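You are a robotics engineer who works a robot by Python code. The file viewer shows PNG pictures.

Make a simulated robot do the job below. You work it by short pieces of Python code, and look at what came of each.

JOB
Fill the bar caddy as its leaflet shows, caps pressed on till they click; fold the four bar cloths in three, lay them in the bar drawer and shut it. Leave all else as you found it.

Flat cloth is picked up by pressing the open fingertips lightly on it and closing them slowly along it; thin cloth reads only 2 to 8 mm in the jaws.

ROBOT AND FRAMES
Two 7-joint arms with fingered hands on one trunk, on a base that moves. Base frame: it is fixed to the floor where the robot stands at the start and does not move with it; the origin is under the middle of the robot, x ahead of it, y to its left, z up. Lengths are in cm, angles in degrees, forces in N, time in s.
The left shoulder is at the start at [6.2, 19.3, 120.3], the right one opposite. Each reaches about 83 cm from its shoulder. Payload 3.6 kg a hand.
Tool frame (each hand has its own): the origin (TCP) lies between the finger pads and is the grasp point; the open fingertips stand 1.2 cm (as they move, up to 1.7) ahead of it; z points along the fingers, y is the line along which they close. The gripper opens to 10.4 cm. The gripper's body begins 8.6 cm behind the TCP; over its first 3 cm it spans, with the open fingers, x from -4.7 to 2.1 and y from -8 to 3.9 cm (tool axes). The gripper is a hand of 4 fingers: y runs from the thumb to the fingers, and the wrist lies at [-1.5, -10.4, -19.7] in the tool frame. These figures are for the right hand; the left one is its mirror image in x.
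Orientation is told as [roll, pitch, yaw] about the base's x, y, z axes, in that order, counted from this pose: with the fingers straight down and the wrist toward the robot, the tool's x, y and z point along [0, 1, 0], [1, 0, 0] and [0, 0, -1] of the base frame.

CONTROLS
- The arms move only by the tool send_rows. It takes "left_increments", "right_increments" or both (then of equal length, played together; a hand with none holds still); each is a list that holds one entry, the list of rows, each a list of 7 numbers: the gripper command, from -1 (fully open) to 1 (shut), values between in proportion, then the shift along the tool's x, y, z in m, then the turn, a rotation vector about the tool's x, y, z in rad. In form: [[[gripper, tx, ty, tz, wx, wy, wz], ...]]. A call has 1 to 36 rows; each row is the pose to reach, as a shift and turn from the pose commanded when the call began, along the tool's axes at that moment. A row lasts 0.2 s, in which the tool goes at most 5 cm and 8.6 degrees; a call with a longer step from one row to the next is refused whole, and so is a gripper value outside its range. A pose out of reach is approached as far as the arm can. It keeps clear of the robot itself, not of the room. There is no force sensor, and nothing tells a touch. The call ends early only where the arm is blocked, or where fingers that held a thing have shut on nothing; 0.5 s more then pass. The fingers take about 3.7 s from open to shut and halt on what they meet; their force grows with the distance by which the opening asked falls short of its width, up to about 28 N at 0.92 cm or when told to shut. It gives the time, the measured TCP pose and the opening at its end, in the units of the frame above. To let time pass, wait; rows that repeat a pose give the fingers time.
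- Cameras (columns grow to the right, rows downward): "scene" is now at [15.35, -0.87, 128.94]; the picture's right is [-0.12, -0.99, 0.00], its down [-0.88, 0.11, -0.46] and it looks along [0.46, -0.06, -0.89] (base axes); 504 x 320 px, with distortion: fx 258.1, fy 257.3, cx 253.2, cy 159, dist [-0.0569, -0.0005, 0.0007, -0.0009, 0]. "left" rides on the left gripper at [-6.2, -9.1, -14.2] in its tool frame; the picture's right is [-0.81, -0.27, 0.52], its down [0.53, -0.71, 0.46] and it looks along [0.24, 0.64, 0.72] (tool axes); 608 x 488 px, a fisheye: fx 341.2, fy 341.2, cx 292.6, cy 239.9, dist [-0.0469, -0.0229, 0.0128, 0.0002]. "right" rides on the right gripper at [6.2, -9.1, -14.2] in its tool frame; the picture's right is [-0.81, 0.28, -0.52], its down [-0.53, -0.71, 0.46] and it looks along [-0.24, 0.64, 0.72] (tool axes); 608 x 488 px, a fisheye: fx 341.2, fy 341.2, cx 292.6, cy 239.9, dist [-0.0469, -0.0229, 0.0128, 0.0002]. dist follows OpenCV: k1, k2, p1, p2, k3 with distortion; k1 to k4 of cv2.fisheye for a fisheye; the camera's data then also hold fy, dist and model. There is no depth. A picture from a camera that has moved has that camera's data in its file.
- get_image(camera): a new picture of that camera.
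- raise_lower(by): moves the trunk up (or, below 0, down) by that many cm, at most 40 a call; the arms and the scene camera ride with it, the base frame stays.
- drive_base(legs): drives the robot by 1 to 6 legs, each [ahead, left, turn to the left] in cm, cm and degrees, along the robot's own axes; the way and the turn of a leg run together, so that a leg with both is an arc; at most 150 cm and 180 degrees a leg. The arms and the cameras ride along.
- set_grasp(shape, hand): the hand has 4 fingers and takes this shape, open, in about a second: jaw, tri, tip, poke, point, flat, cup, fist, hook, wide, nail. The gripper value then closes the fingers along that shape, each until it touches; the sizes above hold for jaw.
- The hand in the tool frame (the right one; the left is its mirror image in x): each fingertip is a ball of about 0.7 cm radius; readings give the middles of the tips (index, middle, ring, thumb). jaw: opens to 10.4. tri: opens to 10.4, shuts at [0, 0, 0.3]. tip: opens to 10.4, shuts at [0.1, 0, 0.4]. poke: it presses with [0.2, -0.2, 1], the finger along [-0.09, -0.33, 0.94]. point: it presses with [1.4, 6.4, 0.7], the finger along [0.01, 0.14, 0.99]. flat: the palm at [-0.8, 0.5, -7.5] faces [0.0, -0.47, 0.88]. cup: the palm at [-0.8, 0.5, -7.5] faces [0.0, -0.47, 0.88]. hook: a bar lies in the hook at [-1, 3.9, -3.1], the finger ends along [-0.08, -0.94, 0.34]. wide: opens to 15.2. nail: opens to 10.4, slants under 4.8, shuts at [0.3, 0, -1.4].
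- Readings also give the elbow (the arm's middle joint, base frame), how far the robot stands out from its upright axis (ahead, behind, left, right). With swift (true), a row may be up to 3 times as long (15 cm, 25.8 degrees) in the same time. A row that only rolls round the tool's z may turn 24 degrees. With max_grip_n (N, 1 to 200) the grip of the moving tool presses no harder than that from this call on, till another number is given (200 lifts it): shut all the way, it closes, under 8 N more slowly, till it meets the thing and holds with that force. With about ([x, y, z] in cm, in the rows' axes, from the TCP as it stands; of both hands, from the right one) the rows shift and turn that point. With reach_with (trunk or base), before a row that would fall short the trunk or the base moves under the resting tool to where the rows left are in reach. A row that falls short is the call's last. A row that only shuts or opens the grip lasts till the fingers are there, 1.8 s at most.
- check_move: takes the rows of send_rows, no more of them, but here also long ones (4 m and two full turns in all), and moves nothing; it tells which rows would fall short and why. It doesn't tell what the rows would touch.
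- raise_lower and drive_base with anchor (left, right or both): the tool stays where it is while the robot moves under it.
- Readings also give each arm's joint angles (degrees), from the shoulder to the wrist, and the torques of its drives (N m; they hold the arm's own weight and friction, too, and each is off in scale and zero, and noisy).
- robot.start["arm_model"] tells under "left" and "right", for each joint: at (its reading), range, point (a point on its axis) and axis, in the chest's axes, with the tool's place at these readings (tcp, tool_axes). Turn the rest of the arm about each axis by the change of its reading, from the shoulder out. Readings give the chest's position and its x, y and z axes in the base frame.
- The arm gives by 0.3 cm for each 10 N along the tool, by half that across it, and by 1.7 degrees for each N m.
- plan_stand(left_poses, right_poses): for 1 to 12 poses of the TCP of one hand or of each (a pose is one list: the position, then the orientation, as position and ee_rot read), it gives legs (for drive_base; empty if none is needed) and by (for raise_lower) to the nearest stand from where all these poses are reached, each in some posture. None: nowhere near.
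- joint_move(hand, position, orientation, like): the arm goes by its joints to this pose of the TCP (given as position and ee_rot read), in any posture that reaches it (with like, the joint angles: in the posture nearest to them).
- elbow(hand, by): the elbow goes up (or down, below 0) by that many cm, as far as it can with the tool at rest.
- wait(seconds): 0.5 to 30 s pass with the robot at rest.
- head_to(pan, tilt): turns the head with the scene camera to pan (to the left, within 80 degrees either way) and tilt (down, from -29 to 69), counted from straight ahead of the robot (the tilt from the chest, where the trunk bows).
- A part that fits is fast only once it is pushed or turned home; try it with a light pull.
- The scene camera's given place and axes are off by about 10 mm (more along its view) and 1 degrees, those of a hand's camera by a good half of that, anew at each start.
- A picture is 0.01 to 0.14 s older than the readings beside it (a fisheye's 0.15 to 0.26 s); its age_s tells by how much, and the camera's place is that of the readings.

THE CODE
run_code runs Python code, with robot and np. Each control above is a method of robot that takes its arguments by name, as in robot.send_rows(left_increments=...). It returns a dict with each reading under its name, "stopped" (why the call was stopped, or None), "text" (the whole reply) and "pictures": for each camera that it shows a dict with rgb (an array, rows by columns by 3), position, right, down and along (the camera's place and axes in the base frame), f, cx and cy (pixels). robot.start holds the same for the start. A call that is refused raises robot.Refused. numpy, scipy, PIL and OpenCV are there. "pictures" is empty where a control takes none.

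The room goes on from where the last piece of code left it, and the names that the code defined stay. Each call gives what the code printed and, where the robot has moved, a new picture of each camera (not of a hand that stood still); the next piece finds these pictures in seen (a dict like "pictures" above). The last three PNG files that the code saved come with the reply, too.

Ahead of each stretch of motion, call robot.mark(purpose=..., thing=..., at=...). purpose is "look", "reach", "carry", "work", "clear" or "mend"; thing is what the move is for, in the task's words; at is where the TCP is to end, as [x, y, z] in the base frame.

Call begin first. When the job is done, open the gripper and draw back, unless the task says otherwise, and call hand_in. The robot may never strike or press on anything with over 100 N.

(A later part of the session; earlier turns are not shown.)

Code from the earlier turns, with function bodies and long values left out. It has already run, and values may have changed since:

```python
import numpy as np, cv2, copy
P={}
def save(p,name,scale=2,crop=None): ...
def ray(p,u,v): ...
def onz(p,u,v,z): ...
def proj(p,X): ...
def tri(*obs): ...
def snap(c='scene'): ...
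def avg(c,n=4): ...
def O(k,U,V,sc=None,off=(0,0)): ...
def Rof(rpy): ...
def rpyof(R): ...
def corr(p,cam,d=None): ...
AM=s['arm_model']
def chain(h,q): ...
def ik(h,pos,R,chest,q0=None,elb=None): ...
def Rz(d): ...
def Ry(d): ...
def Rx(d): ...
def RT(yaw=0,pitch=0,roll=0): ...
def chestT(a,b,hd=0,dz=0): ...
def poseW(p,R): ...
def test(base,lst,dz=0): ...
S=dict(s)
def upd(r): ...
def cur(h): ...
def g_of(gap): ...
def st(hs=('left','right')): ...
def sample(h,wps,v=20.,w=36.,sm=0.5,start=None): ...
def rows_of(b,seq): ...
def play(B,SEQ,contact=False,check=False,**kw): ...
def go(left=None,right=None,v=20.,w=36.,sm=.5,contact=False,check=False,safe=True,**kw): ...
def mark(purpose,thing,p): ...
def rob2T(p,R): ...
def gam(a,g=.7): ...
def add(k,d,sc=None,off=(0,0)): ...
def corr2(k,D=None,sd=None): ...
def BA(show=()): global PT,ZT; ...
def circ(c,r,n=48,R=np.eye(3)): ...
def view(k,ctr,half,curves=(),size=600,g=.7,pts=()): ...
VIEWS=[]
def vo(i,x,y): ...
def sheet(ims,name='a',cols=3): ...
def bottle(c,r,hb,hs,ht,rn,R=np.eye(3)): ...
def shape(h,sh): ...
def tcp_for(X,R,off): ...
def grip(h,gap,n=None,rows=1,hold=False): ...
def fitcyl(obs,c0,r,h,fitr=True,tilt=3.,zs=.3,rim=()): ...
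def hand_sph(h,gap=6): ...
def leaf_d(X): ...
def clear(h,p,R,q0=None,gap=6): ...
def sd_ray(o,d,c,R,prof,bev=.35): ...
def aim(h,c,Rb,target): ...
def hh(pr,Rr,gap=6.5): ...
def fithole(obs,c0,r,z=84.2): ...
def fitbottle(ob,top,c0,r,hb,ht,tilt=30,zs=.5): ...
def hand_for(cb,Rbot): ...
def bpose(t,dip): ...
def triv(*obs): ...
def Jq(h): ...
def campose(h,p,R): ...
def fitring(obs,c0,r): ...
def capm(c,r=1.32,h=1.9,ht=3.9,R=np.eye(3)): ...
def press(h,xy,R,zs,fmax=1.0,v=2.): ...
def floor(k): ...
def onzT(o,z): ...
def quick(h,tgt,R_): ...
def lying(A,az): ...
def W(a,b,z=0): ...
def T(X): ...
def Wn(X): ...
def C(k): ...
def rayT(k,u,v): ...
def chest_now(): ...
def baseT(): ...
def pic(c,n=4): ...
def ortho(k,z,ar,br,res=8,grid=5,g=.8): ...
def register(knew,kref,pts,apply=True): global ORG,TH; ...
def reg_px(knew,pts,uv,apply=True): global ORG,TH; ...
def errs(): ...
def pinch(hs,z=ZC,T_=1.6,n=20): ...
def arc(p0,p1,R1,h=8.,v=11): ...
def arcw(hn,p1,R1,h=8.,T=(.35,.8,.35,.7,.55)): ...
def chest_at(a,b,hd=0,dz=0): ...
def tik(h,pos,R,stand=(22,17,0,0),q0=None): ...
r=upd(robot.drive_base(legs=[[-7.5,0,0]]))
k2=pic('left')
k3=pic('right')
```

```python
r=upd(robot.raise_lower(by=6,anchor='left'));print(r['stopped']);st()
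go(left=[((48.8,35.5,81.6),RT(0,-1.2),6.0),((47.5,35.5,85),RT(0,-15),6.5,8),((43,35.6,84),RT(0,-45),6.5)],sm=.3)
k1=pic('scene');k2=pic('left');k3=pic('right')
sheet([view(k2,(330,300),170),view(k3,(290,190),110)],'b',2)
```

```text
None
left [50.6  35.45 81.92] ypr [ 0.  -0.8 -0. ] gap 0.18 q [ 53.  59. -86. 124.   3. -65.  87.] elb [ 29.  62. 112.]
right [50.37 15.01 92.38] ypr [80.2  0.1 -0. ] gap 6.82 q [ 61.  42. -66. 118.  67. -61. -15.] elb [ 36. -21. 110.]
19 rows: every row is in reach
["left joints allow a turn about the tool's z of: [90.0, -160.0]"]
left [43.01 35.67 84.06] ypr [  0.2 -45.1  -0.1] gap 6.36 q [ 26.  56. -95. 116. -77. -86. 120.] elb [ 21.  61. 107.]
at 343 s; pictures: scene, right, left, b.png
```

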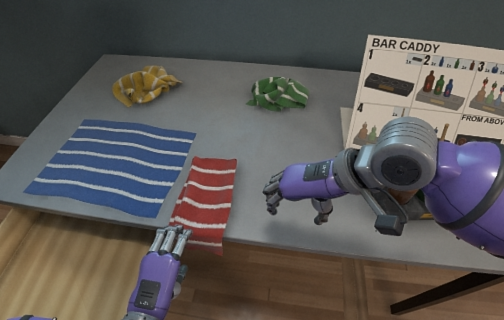

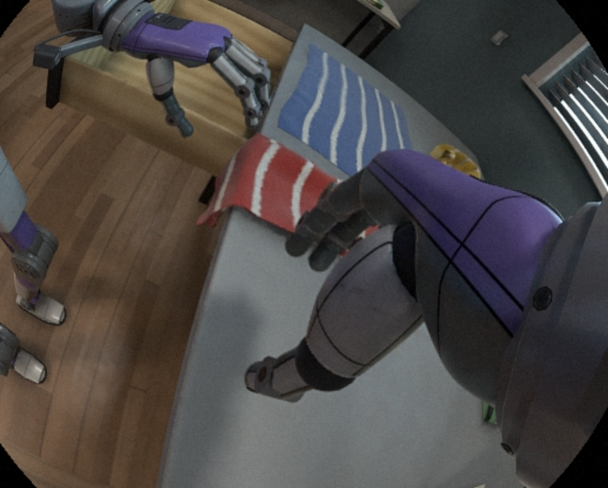

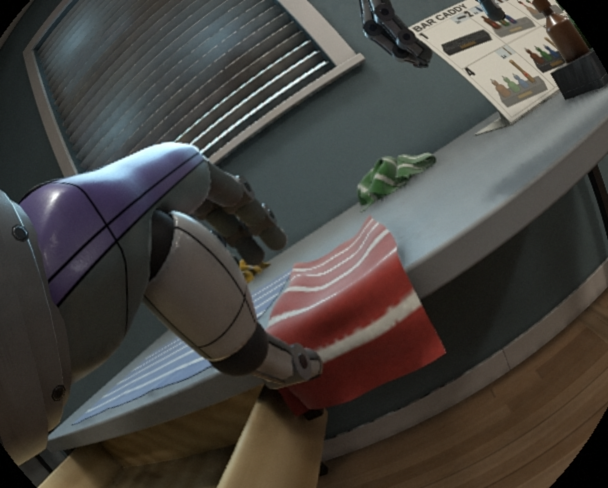

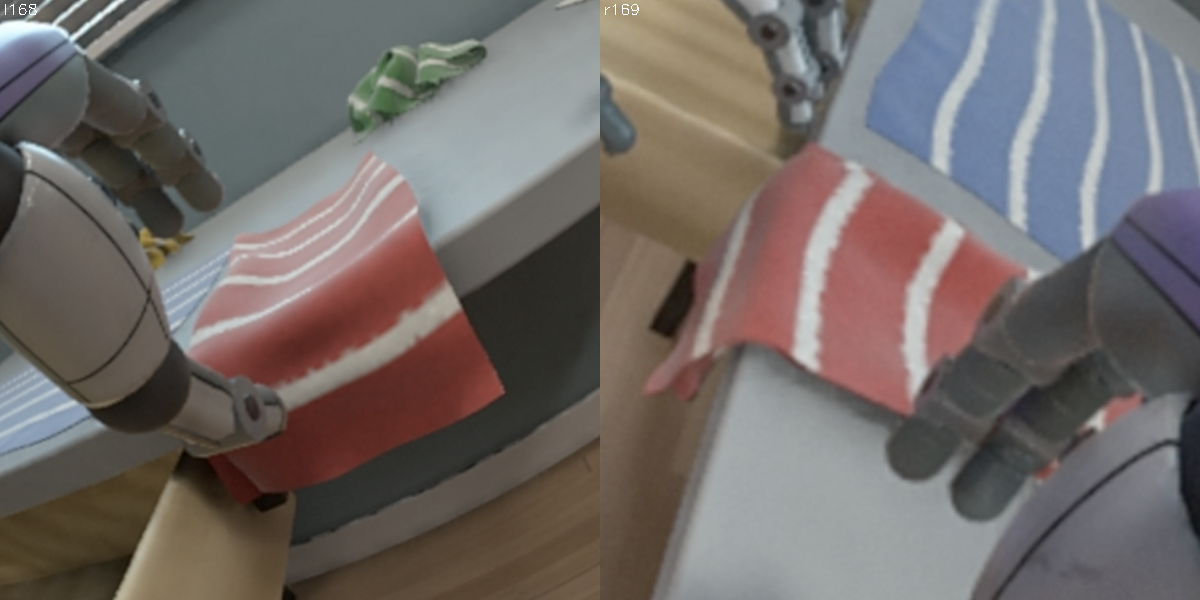

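```python
k1=pic('scene',8);k2=pic('left',8);k3=pic('right',8)
VIEWS.clear()
sheet([view(k1,(203,225),45,size=700),view(k2,(360,330),110,size=700),view(k3,(235,180),60,size=700)],'b',3)
```

```text
at 343 s; pictures: none, as the robot has not moved
```

```python
import os
print(os.getcwd(),os.listdir('.'))
VIEWS.clear()
sheet([view(k1,(203,225),45,size=640),view(k2,(360,330),110,size=640),view(k3,(235,180),60,size=640)],'c',3)
```

```text
/workdir/runs/start0 ['now.json', '.link', 'b.png.png', 'c.png.png', '.new', 'a.png', '.mark', 'c.png', '.shown', 'printed.txt', 'pics', 'a.png.png', 'b.png']
at 343 s; pictures: c.png
```

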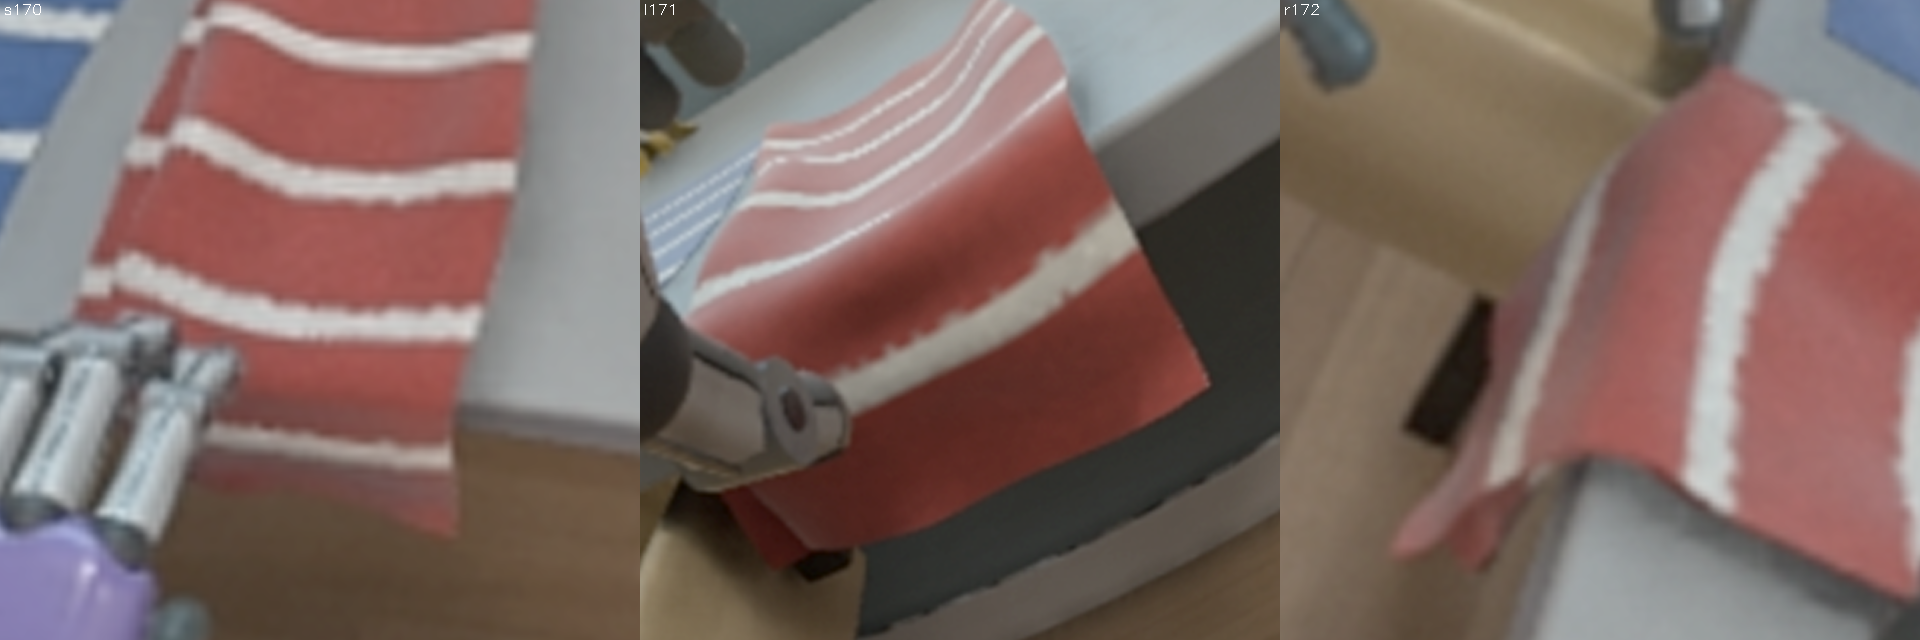

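```python
print('corner',triv(vo(0,457,538),vo(1,1210-640,385),vo(2,1392-1280,555)))
print('stripe1',triv(vo(0,451,460),vo(1,1128-640,225),vo(2,1500-1280,478)))
print('stripe2',triv(vo(0,480,322),vo(1,1064-640,85),vo(2,1715-1280,503)))
for nm,o in(('botleft',vo(1,778-640,570)),('topleft',vo(1,812-640,548)),('mid',vo(1,1000-640,484))):
    p,d=rayT(*o) if True else None
    for a in(45,46,47,48): print(nm,p+d*(a-p[0])/d[0])
o=vo(2,1480-1280,568);p,d=rayT(*o)
for b in(29,30,31):print('loop',p+d*(b-p[1])/d[1])
o=vo(1,1250-640,172);p,d=rayT(*o);print('table underside',p+d*(48.6-p[0])/d[0])
o=vo(1,1250-640,72);p,d=rayT(*o);print('table top',p+d*(48.6-p[0])/d[0])
```

```text
corner (array([46.29, 29.81, 73.73]), [0.13, 0.09, 0.08])
stripe1 (array([47.37, 29.73, 78.06]), [0.06, 0.1, 0.09])
stripe2 (array([51.01, 29.35, 80.74]), [0.09, 0.13, 0.1])
botleft [45.   40.95 75.33]
botleft [46.   41.57 74.69]
botleft [47.   42.19 74.06]
botleft [48.   42.81 73.42]
topleft [45.   39.8  75.57]
topleft [46.   40.36 74.94]
topleft [47.   40.92 74.32]
topleft [48.   41.48 73.69]
mid [45.   35.04 75.03]
mid [46.   35.35 74.38]
mid [47.   35.65 73.72]
mid [48.   35.96 73.07]
loop [47.99 29.   75.84]
loop [48.22 30.   74.43]
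loop [48.45 31.   73.02]
table underside [48.6  26.55 77.02]
table top [48.6  25.41 79.21]
at 343 s; pictures: none, as the robot has not moved
```

```python
VIEWS.clear()
p,R=cur('left')
tips=[p+R@np.array(t) for t in S['left_fingertips']]
im=view(k3,(200,80),90,size=900,pts=tips+[p])
grid=[np.array([p+R@np.array([0,y,z]) for z in np.arange(-14,1,.25)]) for y in(-8,-6,-4,0,4,6)]+[np.array([p+R@np.array([0,y,z]) for y in np.arange(-8,6,.25)]) for z in(0,-4,-8,-12)]
sheet([im,view(k3,(200,80),90,size=900,curves=grid)],'c',2)
for dz in(6,0,-4):
  for pt in(-60,-75,-90):
    print(dz,pt,tik('left',(48,35.5,75.5),RT(0,pt),(14.5,17.2,0,dz),S['left_joint angles']))
```

```text
6 -60 e 0.0 marg 22(j6) q [ 33.  38. -93.  78. -89. -93. 140.] elb [ 24.  53. 100.] wr [26. 37. 76.]
6 -75 e 0.0 marg 8(j6) q [  33.   26.  -95.   54.  -94. -107.  151.] elb [25. 48. 97.] wr [26. 37. 71.]
6 -90 e 1.8 marg 5(j7) q [  20.   11.  -43.   33. -140. -103.  167.] elb [20. 41. 95.] wr [28. 37. 68.]
0 -60 e 0.0 marg 23(j6) q [ 33.  46. -92.  97. -90. -92. 130.] elb [24. 57. 97.] wr [26. 37. 76.]
0 -75 e 0.0 marg 11(j6) q [  34.   38.  -94.   79.  -98. -104.  138.] elb [25. 54. 94.] wr [26. 37. 71.]
0 -90 e 0.0 marg 0(j6) q [  32.   27.  -89.   56. -106. -115.  148.] elb [24. 48. 91.] wr [28. 37. 65.]
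-4 -60 e 0.0 marg 24(j6) q [ 33.  51. -91. 107. -90. -91. 124.] elb [24. 59. 95.] wr [26. 37. 76.]
-4 -75 e 0.0 marg 13(j6) q [  34.   44.  -93.   91. -100. -102.  131.] elb [24. 56. 92.] wr [26. 37. 71.]
-4 -90 e 0.0 marg 1(j6) q [  36.   35.  -94.   73. -106. -114.  138.] elb [26. 52. 90.] wr [28. 37. 65.]
at 343 s; pictures: c.png
```

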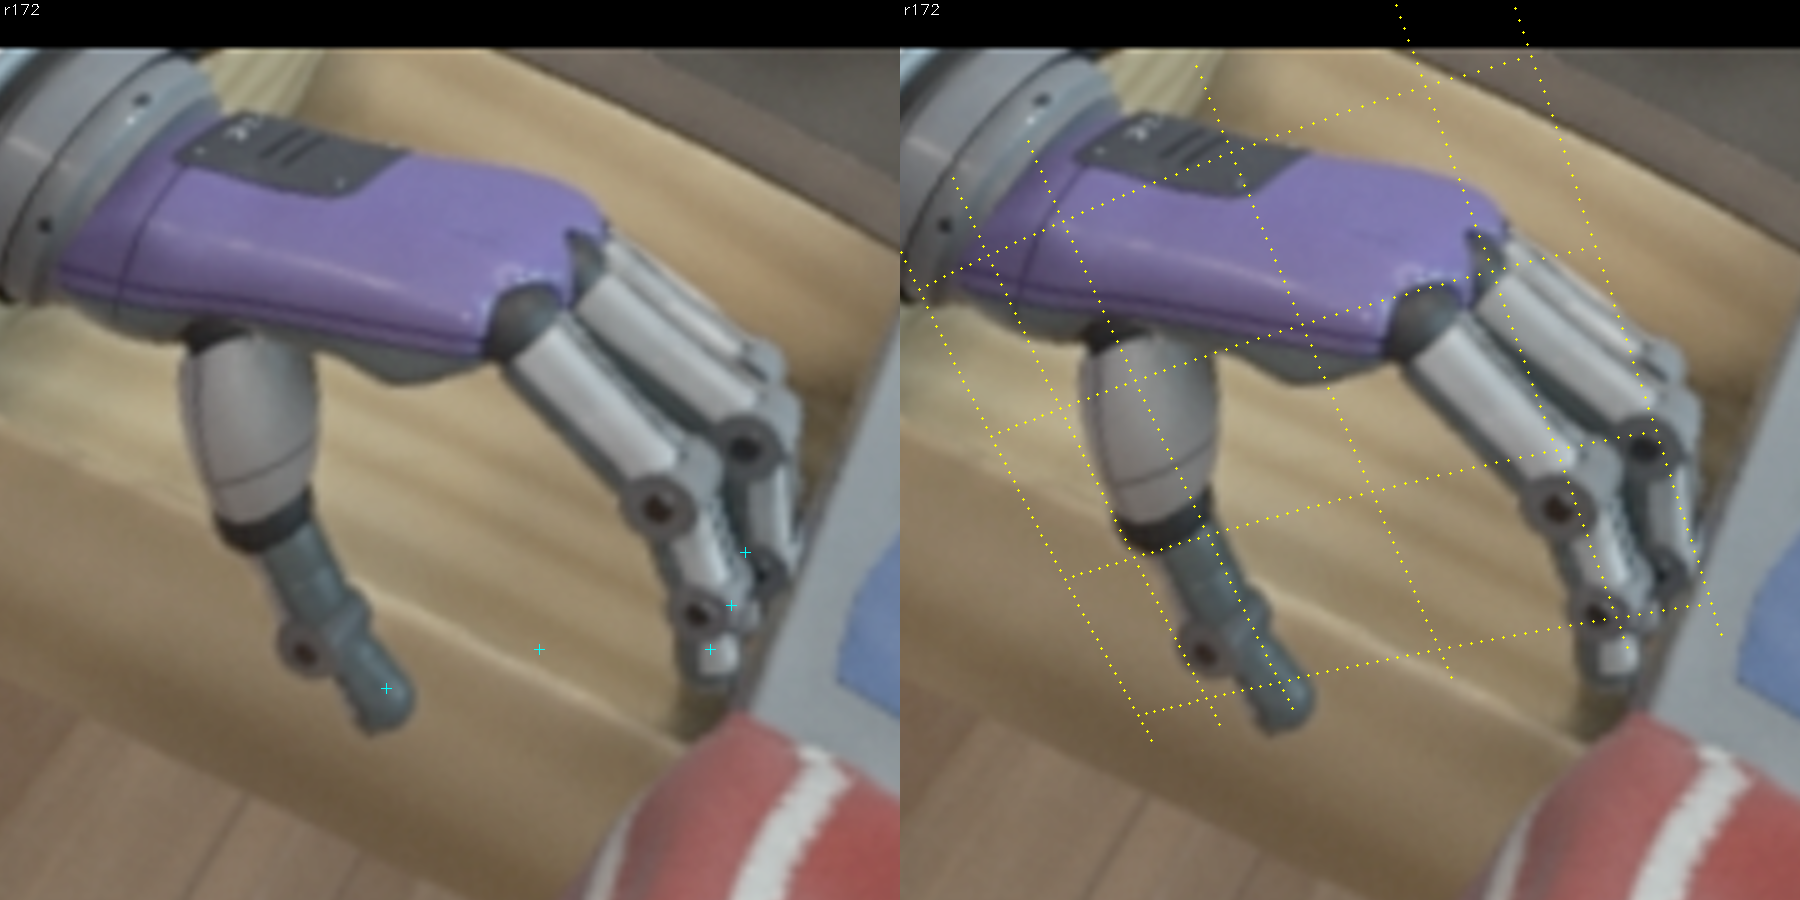

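```python
mark('reach','folded red bar cloth',(46.1,35.4,79.8))
RE=RT(4,-68)
def th(a,b,z,gap,R=None,v=None):
    R=RE if R is None else R
    return (np.array([a,b,z])-R@np.array([0,-(gap/2+.72),.28]),R,gap,v)
B_=35.4
go(left=[th(43.5,B_-.4,72.2,10.3,v=10),th(49.2,B_,71.2,10.3,v=8),th(49.2,B_,73.4,8,v=5)],sm=.3)
k1=pic('scene');k2=pic('left');k3=pic('right')
sheet([view(k2,(330,340),130),view(k3,(230,180),70)],'b',2)
```

```text
17 rows: every row is in reach
["left joints allow a turn about the tool's z of: [270.0, -50.0]"]
left [50.71 35.51 77.85] ypr [  3.9 -67.8  -0.1] gap 7.95 q [ 28.  32. -91.  70. -88. -96. 142.] elb [ 24.  51. 100.]
at 348 s; pictures: scene, left, b.png
```

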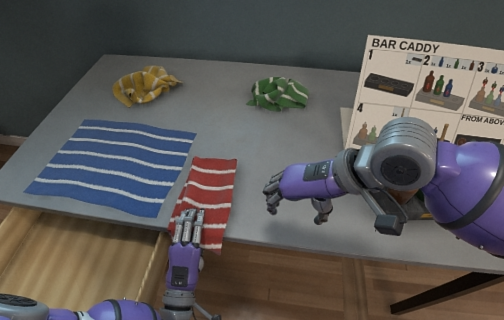

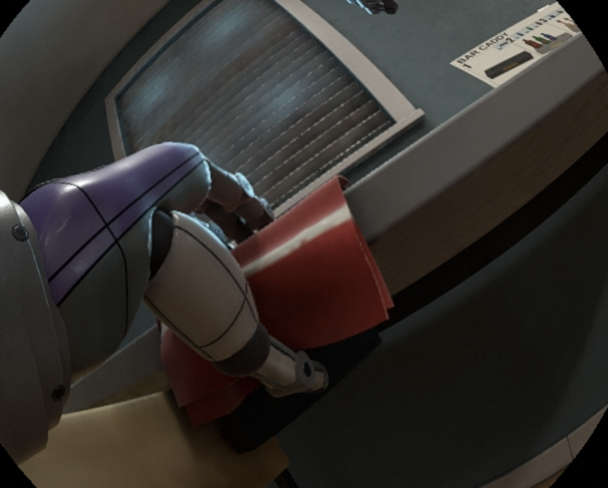

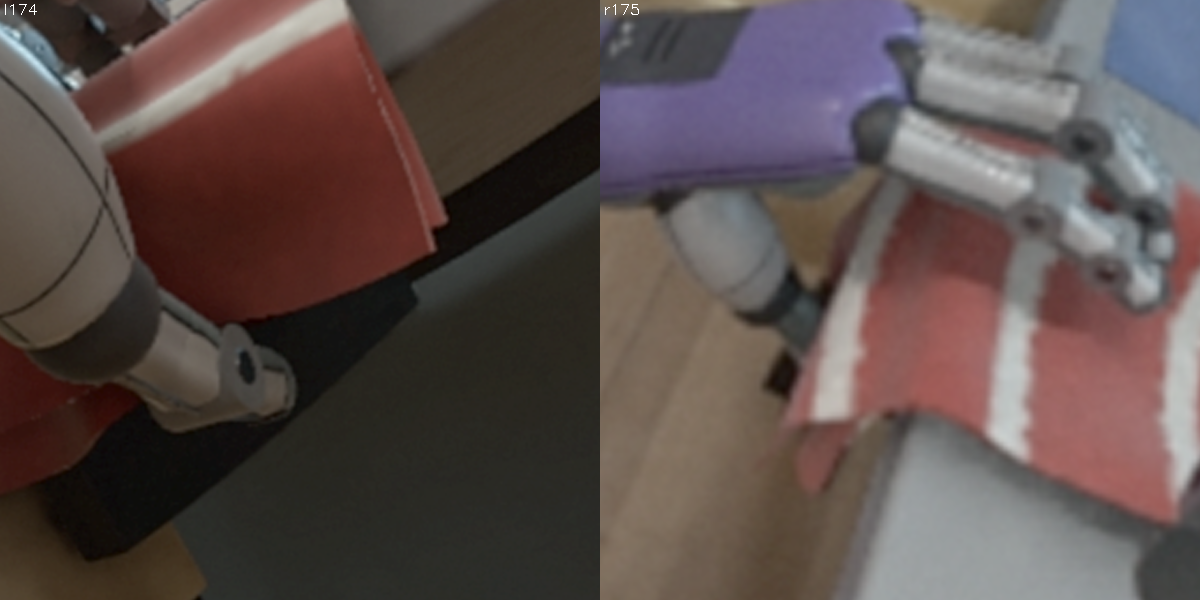

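```python
go(left=[th(48.9,B_,74.4,6.9,v=5),th(47.2,B_,75.6,6,v=5),th(46.0,B_,77.4,4.4,v=5),th(45.8,B_,78.6,2.8,v=5)],sm=.3)
k2=pic('left');k3=pic('right')
sheet([view(k2,(330,310),130),view(k3,(220,170),70)],'b',2)
```

```text
12 rows: every row is in reach
["left joints allow a turn about the tool's z of: [250.0, -60.0]"]
left [46.39 35.41 80.63] ypr [  3.9 -68.3  -0.1] gap 2.64 q [  25.   38.  -92.   81.  -92. -100.  135.] elb [ 22.  53. 101.]
at 351 s; pictures: scene, left, b.png
```

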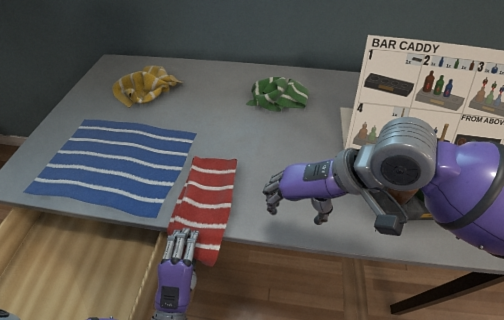

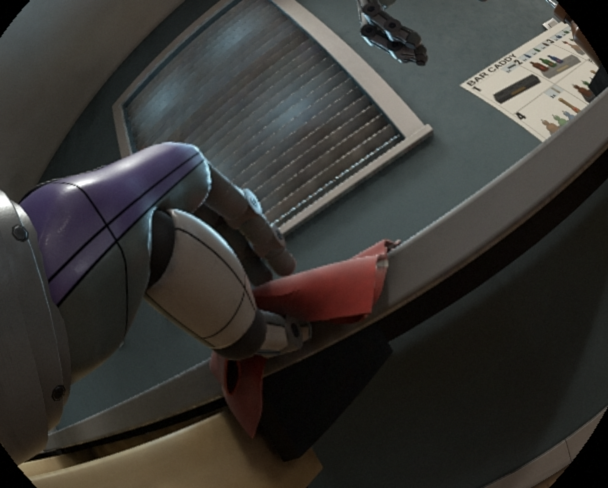

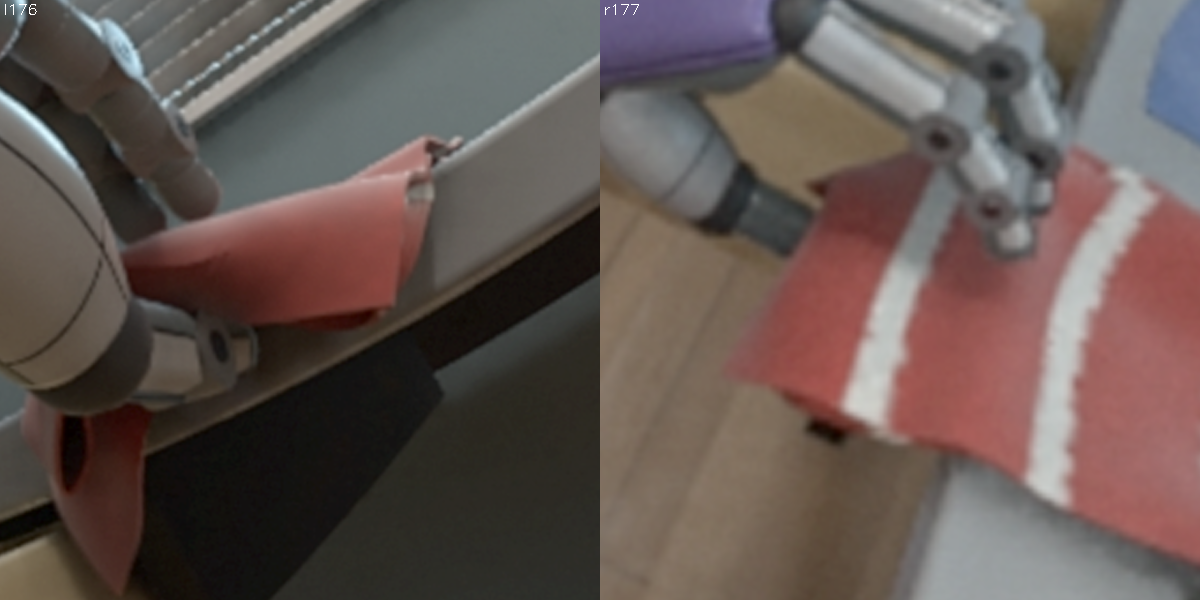

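```python
go(left=[((46.2,35.4,80.5),None,0,None,1.0)],sm=.2,max_grip_n=15)
kA=k1
mark('look','bar drawer',(46.2,35.4,80.5))
upd(robot.head_to(pan=55,tilt=55))
kD=pic('scene',8)
VIEWS.clear()
def box(a0,a1,b0,b1,z): 
    t=np.linspace(0,1,40)[:,None];P4=np.array([[a0,b0,z],[a0,b1,z],[a1,b1,z],[a1,b0,z],[a0,b0,z]],float)
    return np.vstack([P4[i]+(P4[i+1]-P4[i])*t for i in range(4)])
sheet([view(kD,(252,160),170,size=1000,curves=[box(14,49,46,92,74.5),box(14,49,46,92,66)])],'c',1)
```

```text
6 rows: every row is in reach
["left joints allow a turn about the tool's z of: [250.0, -60.0]"]
left [46.2  35.37 80.53] ypr [  3.9 -68.3  -0.2] gap 0.7 q [  24.   37.  -92.   81.  -92. -100.  135.] elb [ 22.  53. 101.]
at 355 s; pictures: scene, left, c.png
```

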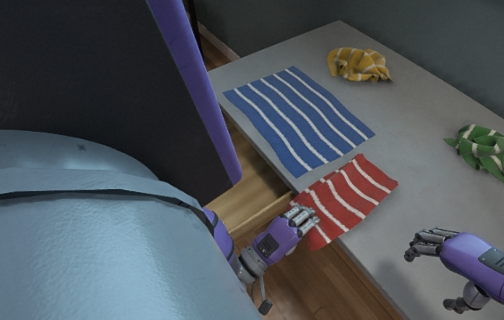

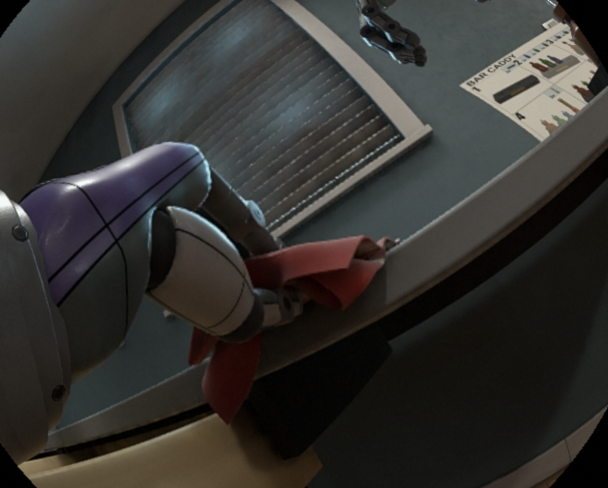

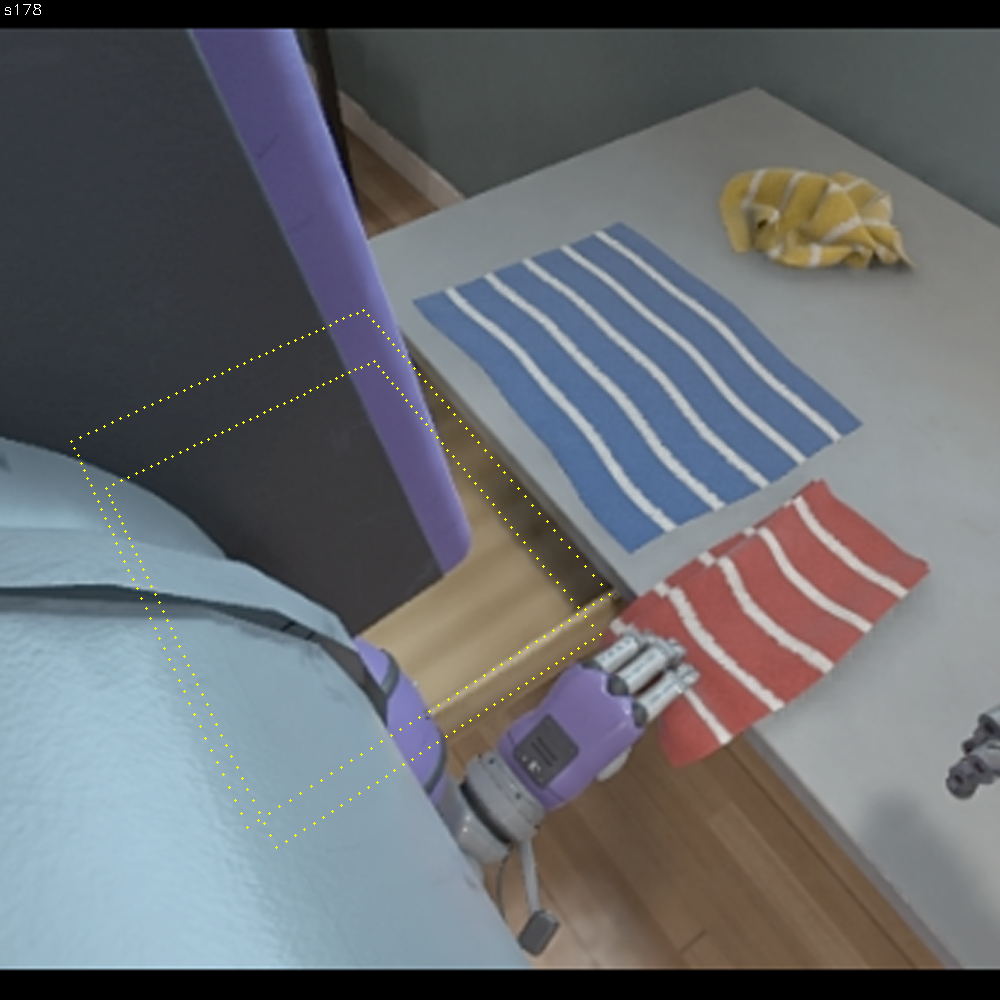

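```python
print([k for k in P if int(k[1:])>125])
VIEWS.clear()
cv=[box(14,49,46,92,74.5),box(14,49,46,92,66)]
sheet([view('r136',(170,110),170,size=800,curves=cv),view('r156',(170,110),170,size=800,curves=cv),view('r159',(150,70),130,size=800,curves=cv),view('s170',(100,250),110,size=800,curves=cv)],'c',2)
```

```text
Traceback (most recent call last):
  File "code133", line 2, in <module>
    print([k for k in P if int(k[1:])>125])
                           ~~~^^^^^^^
ValueError: invalid literal for int() with base 10: 'scene'
at 355 s; pictures: none, as the robot has not moved
```

```python
print(list(P)[-45:])
VIEWS.clear()
cv=[box(14,49,46,92,74.5),box(14,49,46,92,66)]
sheet([view('r136',(170,110),170,size=800,curves=cv),view('r156',(170,110),170,size=800,curves=cv),view('r159',(150,70),130,size=800,curves=cv),view('s170',(100,250),110,size=800,curves=cv)],'c',2)
```

```text
['s134', 'l135', 'r136', 'l137', 'r138', 's139', 'l140', 'r141', 'r142', 'l143', 'r144', 'l145', 's146', 's147', 's148', 'l149', 'r150', 's151', 'l152', 'r153', 's154', 'l155', 'r156', 's157', 'l158', 'r159', 'l160', 'r161', 'l162', 'r163', 's164', 'l165', 'r166', 's167', 'l168', 'r169', 's170', 'l171', 'r172', 's173', 'l174', 'r175', 'l176', 'r177', 's178']
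at 355 s; pictures: c.png
```

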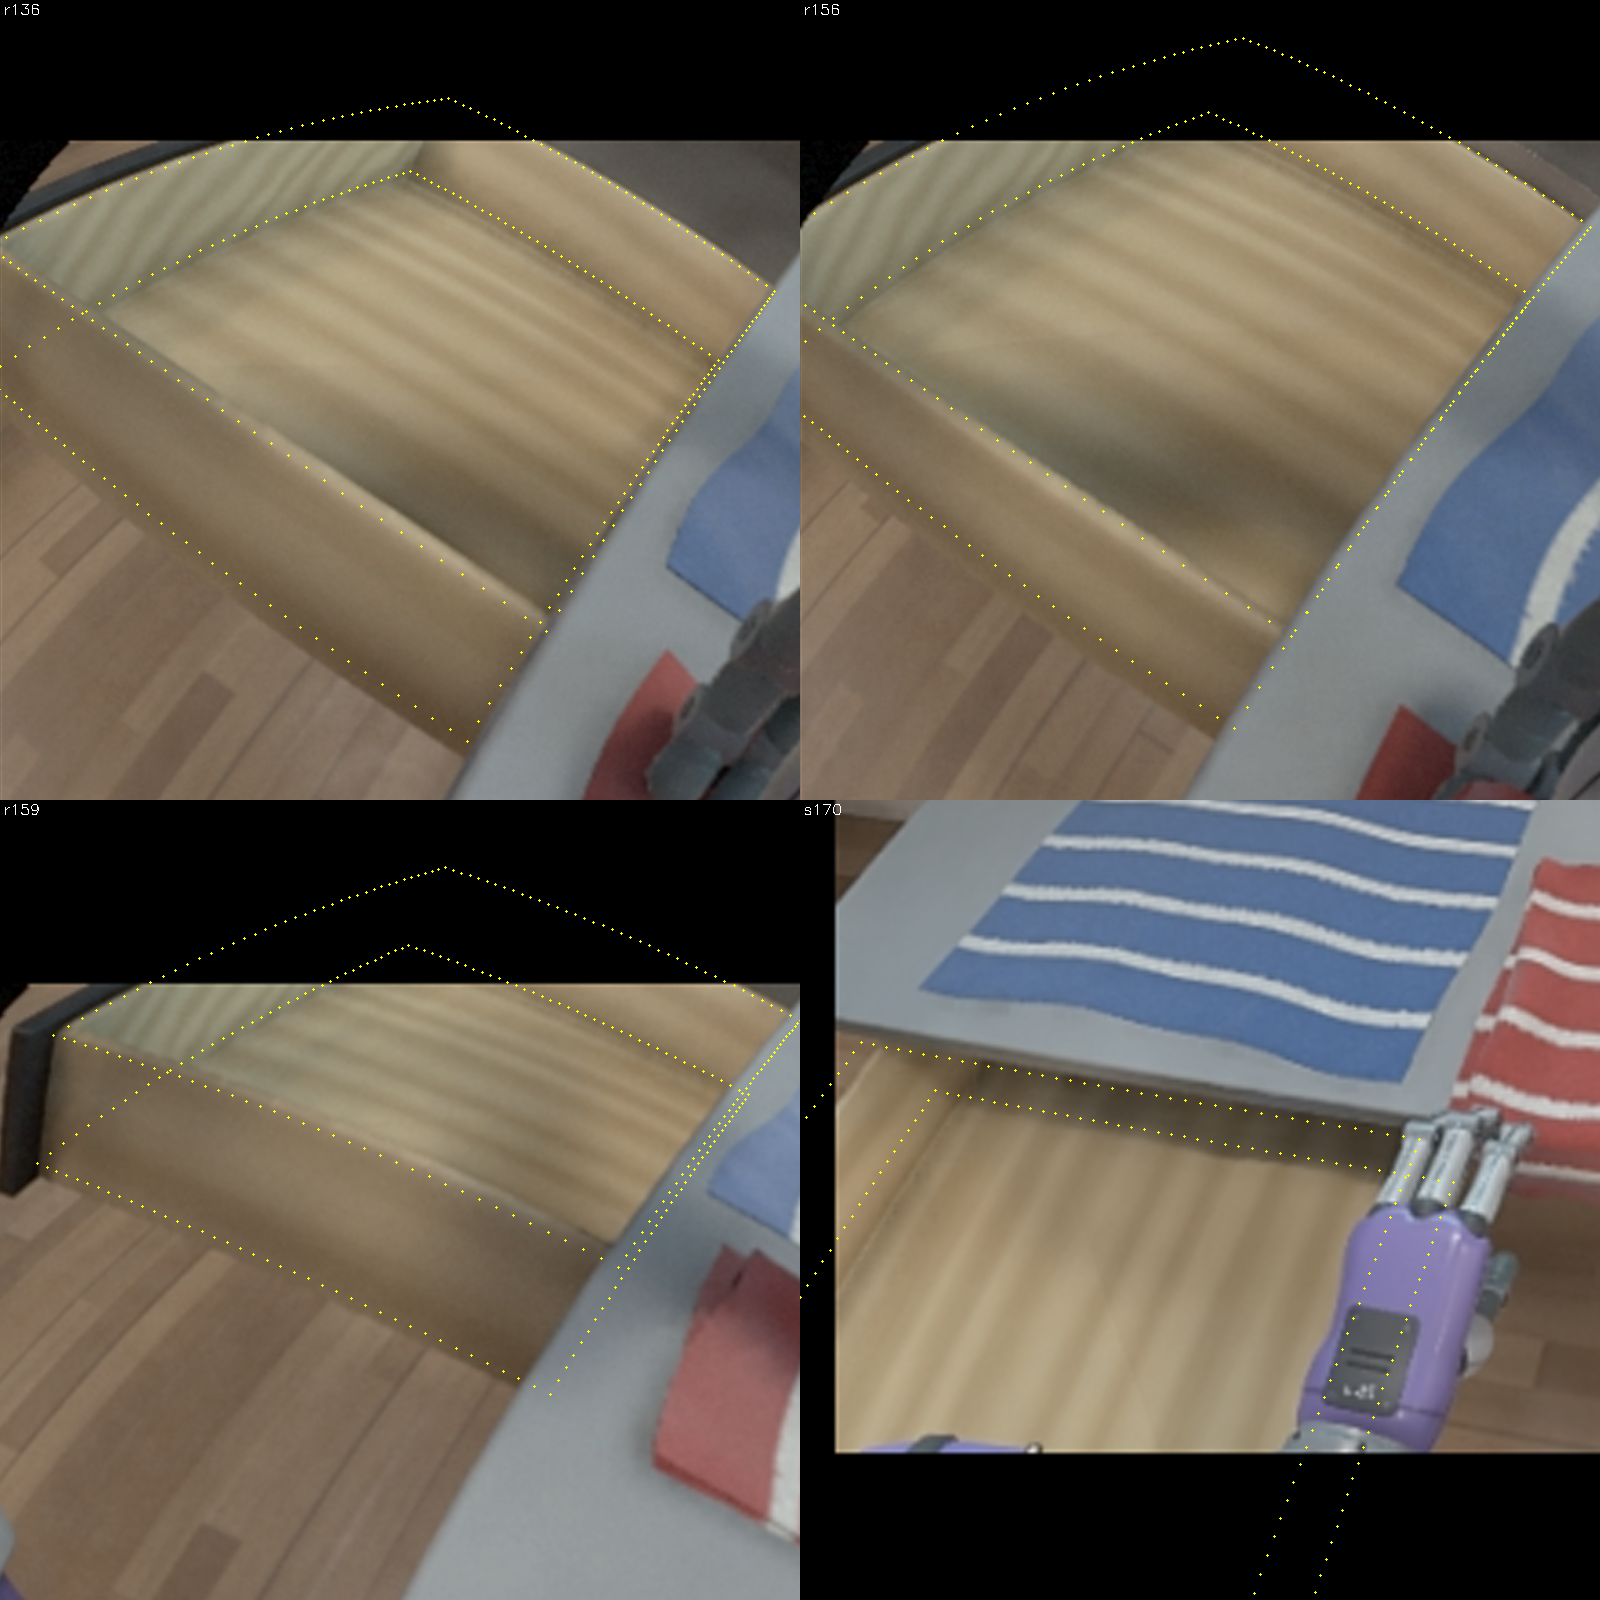

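```python
W1=[((43,38,88),RT(10,-68),None,14),((38,52,99),RT(45,-68),None,20),((27,72,101),RT(80,-62),None,22),((22.5,84,95),RT(90,-55),None,14)]
go(left=W1,check=True)
W2=[((22.5,83.5,89),RT(90,-52),None,10),((22.5,73,77),RT(90,-42),None,12),((22.5,63.5,69),RT(90,-32),None,10)]
go(left=W1+W2,check=True)
```

```text
21 rows: every row is in reach
37 rows: every row is in reach
at 355 s; pictures: scene
```

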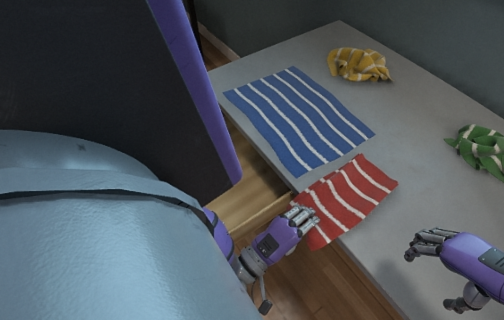

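```python
mark('carry','folded red bar cloth',(22.5,63.5,69))
go(left=W1)
k1=pic('scene');k2=pic('left');k3=pic('right')
sheet([view(k2,(330,330),170),view(k3,(230,80),130)],'b',2)
```

```text
21 rows: every row is in reach
["left joints allow a turn about the tool's z of: [80.0, -340.0]"]
left [22.39 83.95 95.14] ypr [ 90.  -54.9  -0.1] gap 0.51 q [-47.  35.  28. 111. -48. -83. 120.] elb [ -3.  56. 114.]
at 361 s; pictures: scene, left, b.png
```

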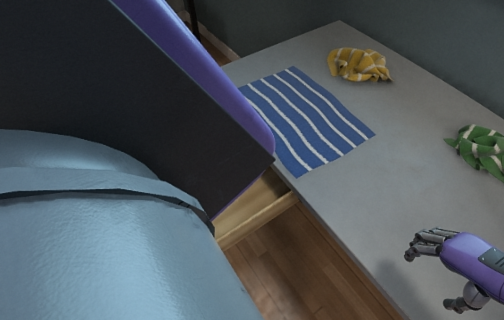

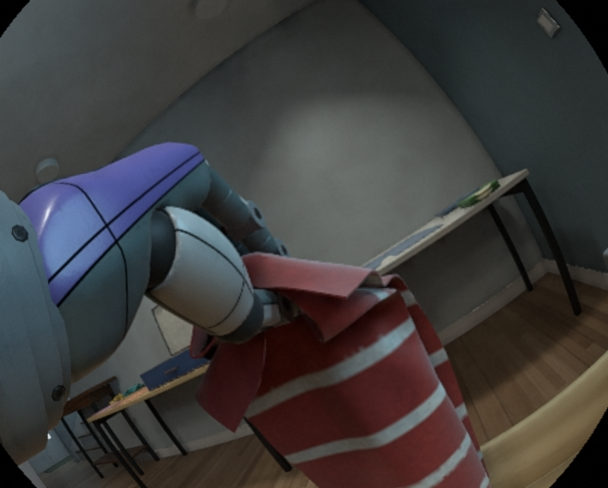

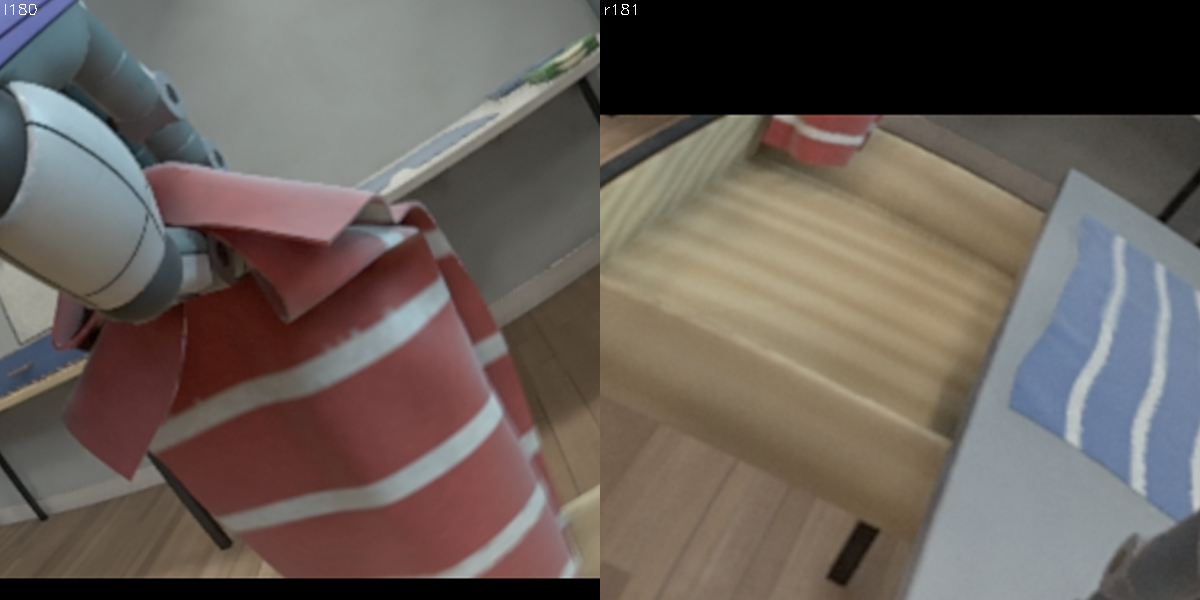

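```python
k3=pic('right',8);VIEWS.clear()
sheet([view(k3,(205,20),50,size=800,curves=[box(16,29,86,86.1,72)]),view(k2,(400,380),120,size=800)],'c',2)
```

```text
at 362 s; pictures: c.png
```

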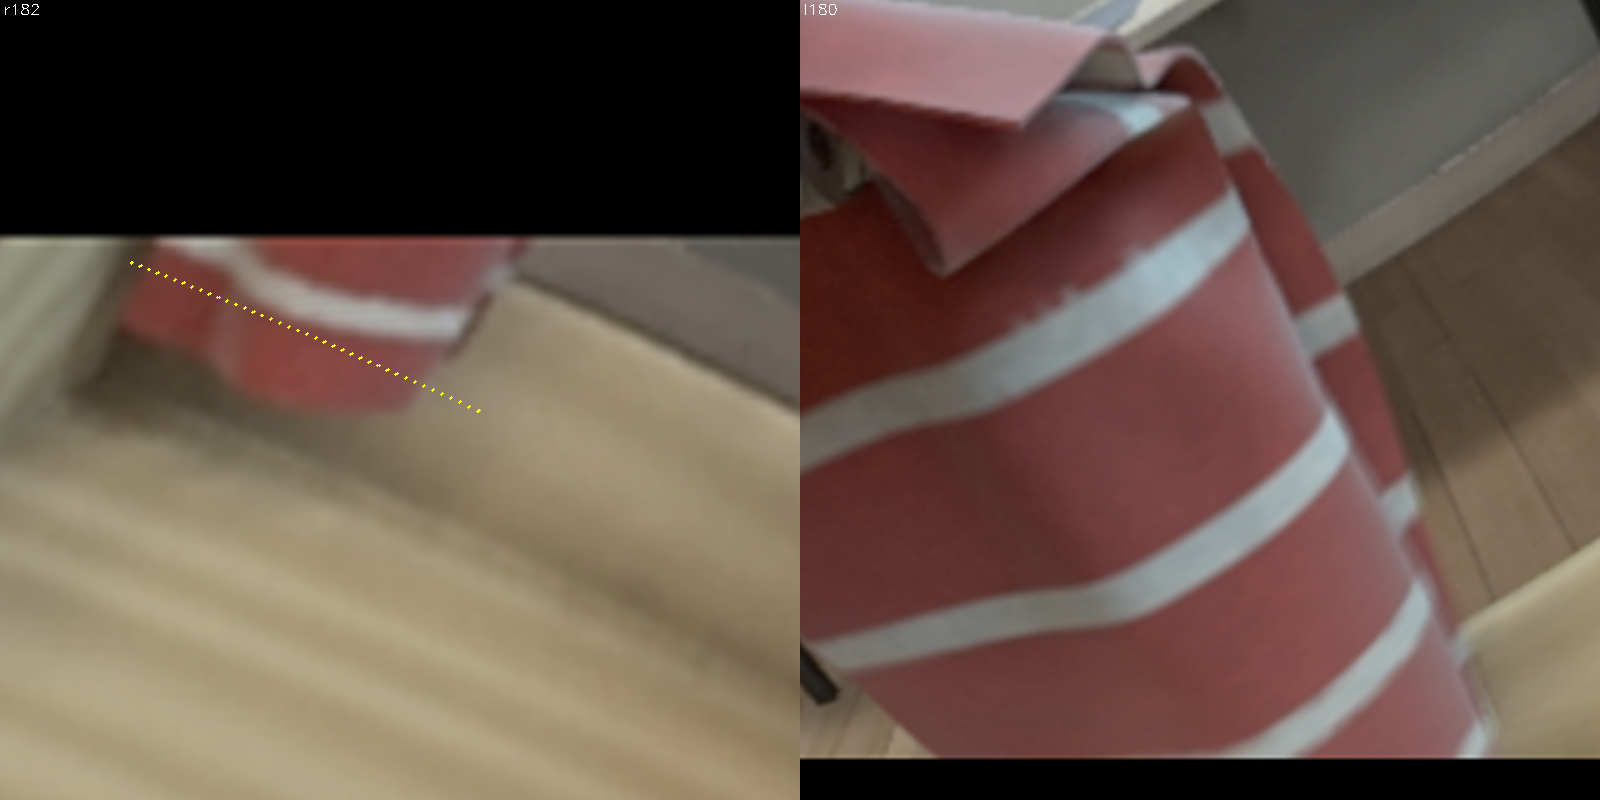

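```python
W2=[((22.5,84.6,90.3),RT(90,-52),None,10),((22.5,80.5,87),RT(90,-48),None,10),((22.5,71,77),RT(90,-33),None,12),((22.5,63,69.0),RT(90,-22),None,10)]
go(left=W2)
k2=pic('left');k3=pic('right')
sheet([view(k2,(380,280),200),view(k3,(170,60),110,curves=[box(16,29,58.5,86.5,66.5)])],'b',2)
```

```text
19 rows: every row is in reach
["left joints allow a turn about the tool's z of: [150.0, -230.0]"]
left [22.48 63.02 68.92] ypr [ 90.2 -22.1   0.1] gap 0.52 q [-26.  20.  -2.  95. -46. -75. 126.] elb [  0.  47. 104.]
at 366 s; pictures: scene, left, b.png
```

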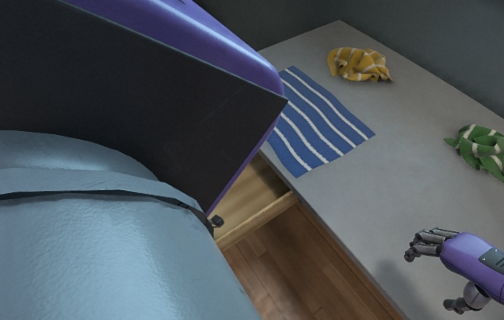

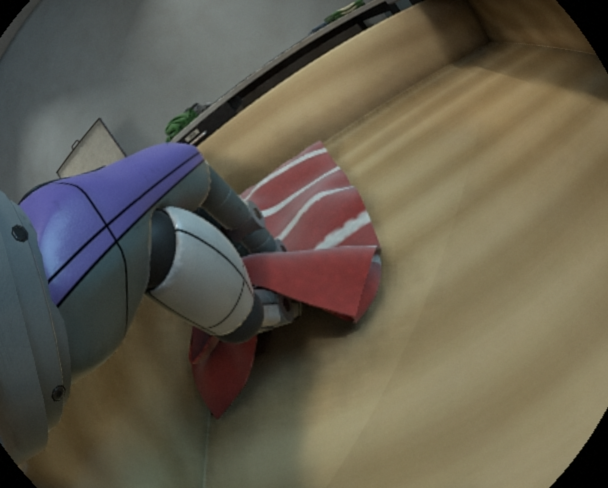

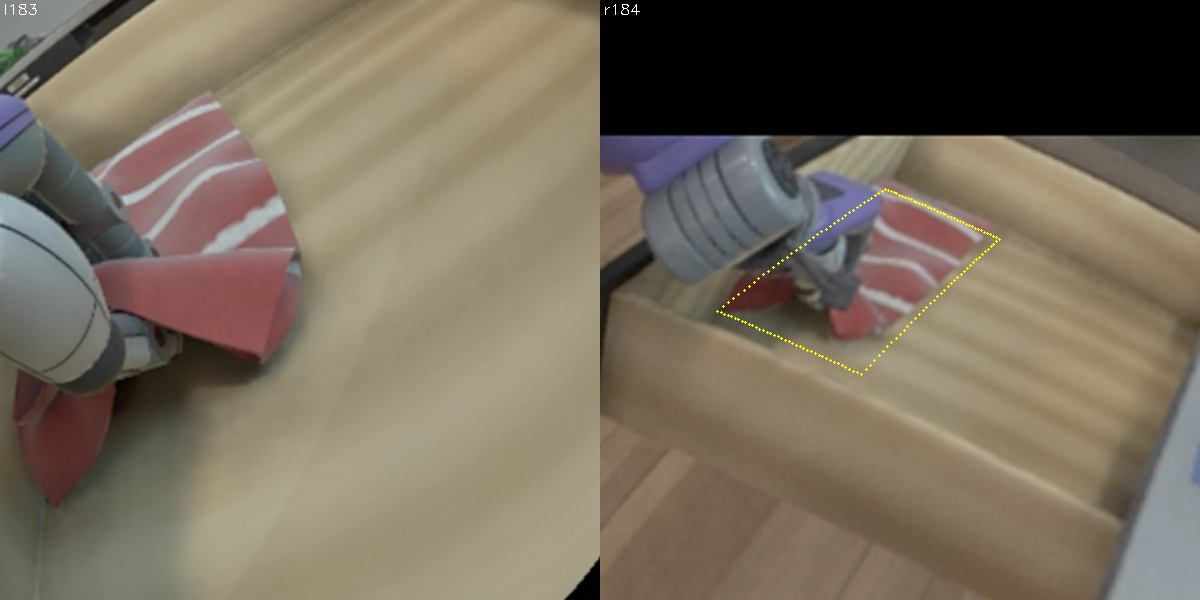

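```python
mark('clear','folded red bar cloth',(36,62,90))
go(left=[((22.5,61.5,69.0),RT(90,-20),2.6),((22.5,58.0,70),RT(90,-12),3.6,7),((23,57,76),RT(88,-10),5,12),((34,60,90),RT(45,-10),6.7,20)])
k2=pic('left');k3=pic('right')
sheet([view(k3,(170,60),110,curves=[box(16,29,58.5,86.5,66.5)],size=900)],'b',1)
def okp(h,pos,R,stand,q0):
    q,e,pts=ik(h,np.array(pos,float),R,chest_at(*stand),q0);rg=np.array(AM[h]['range']);mg=np.minimum(q-rg[:,0],rg[:,1]-q)
    return -e if e>.1 else min(mg.min(),q[3]-12)
qL=[86,40,-72,60,112,-67,-83];qR=[53,2,-63,100,41,-72,-21]
KP=[('right',(53,58.3,81),RT(90),qR),('left',(75.3,57,81),RT(-90),qL),('right',(52,24,91.5),RT(90),qR),('left',(74.3,24,91.5),RT(-90),qL),('right',(47.5,38.8,82.5),RT(90),qR),('left',(46.5,35.5,79),RT(4,-60),[25,38,-92,81,-92,-100,135])]
for stand in[(14.5,17.2,0,6),(14.5,17.2,0,0),(14.5,17.2,20,0),(14.5,17.2,20,3),(18,19,15,0),(18,19,15,3),(18,19,25,3),(20,19,10,3),(22,20,0,0),(22,20,10,3),(22,20,20,6),(22,20,30,6)]:
    print(stand,[round(float(okp(h,p,R,stand,q)),1) for h,p,R,q in KP])
```

```text
19 rows: every row is in reach
["left joints allow a turn about the tool's z of: [30.0, -80.0]"]
left [34.04 59.93 89.95] ypr [ 44.9 -10.    0.2] gap 6.48 q [-59.  43.  28. 142. -11. -60.  88.] elb [ -2.  59. 119.]
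(14.5, 17.2, 0, 6) [-25.8, -7.6, 33.9, 36.6, 20.2, 19.9]
(14.5, 17.2, 0, 0) [-23.8, -6.2, 26.7, 43.6, 19.6, 20.3]
(14.5, 17.2, 20, 0) [3.8, -11.9, 13.7, -2.6, 34.0, 38.9]
(14.5, 17.2, 20, 3) [1.9, -12.6, 16.0, -2.8, 37.5, 37.7]
(18, 19, 15, 0) [2.3, -6.3, 9.1, 24.3, 29.8, 30.9]
(18, 19, 15, 3) [1.3, -7.0, 11.5, 22.7, 33.6, 30.0]
(18, 19, 25, 3) [13.6, -11.1, -11.3, -1.2, 26.8, 38.3]
(20, 19, 10, 3) [-3.0, -4.9, 11.4, 37.1, 31.9, 23.7]
(22, 20, 0, 0) [-22.0, 19.4, 11.6, 51.4, 25.6, 13.0]
(22, 20, 10, 3) [0.1, -2.3, 7.0, 39.6, 30.5, 21.7]
(22, 20, 20, 6) [9.0, -6.2, -11.9, 21.3, 28.7, 29.1]
(22, 20, 30, 6) [19.2, -10.3, -13.7, -0.3, 22.8, 36.9]
at 370 s; pictures: scene, left, b.png
```

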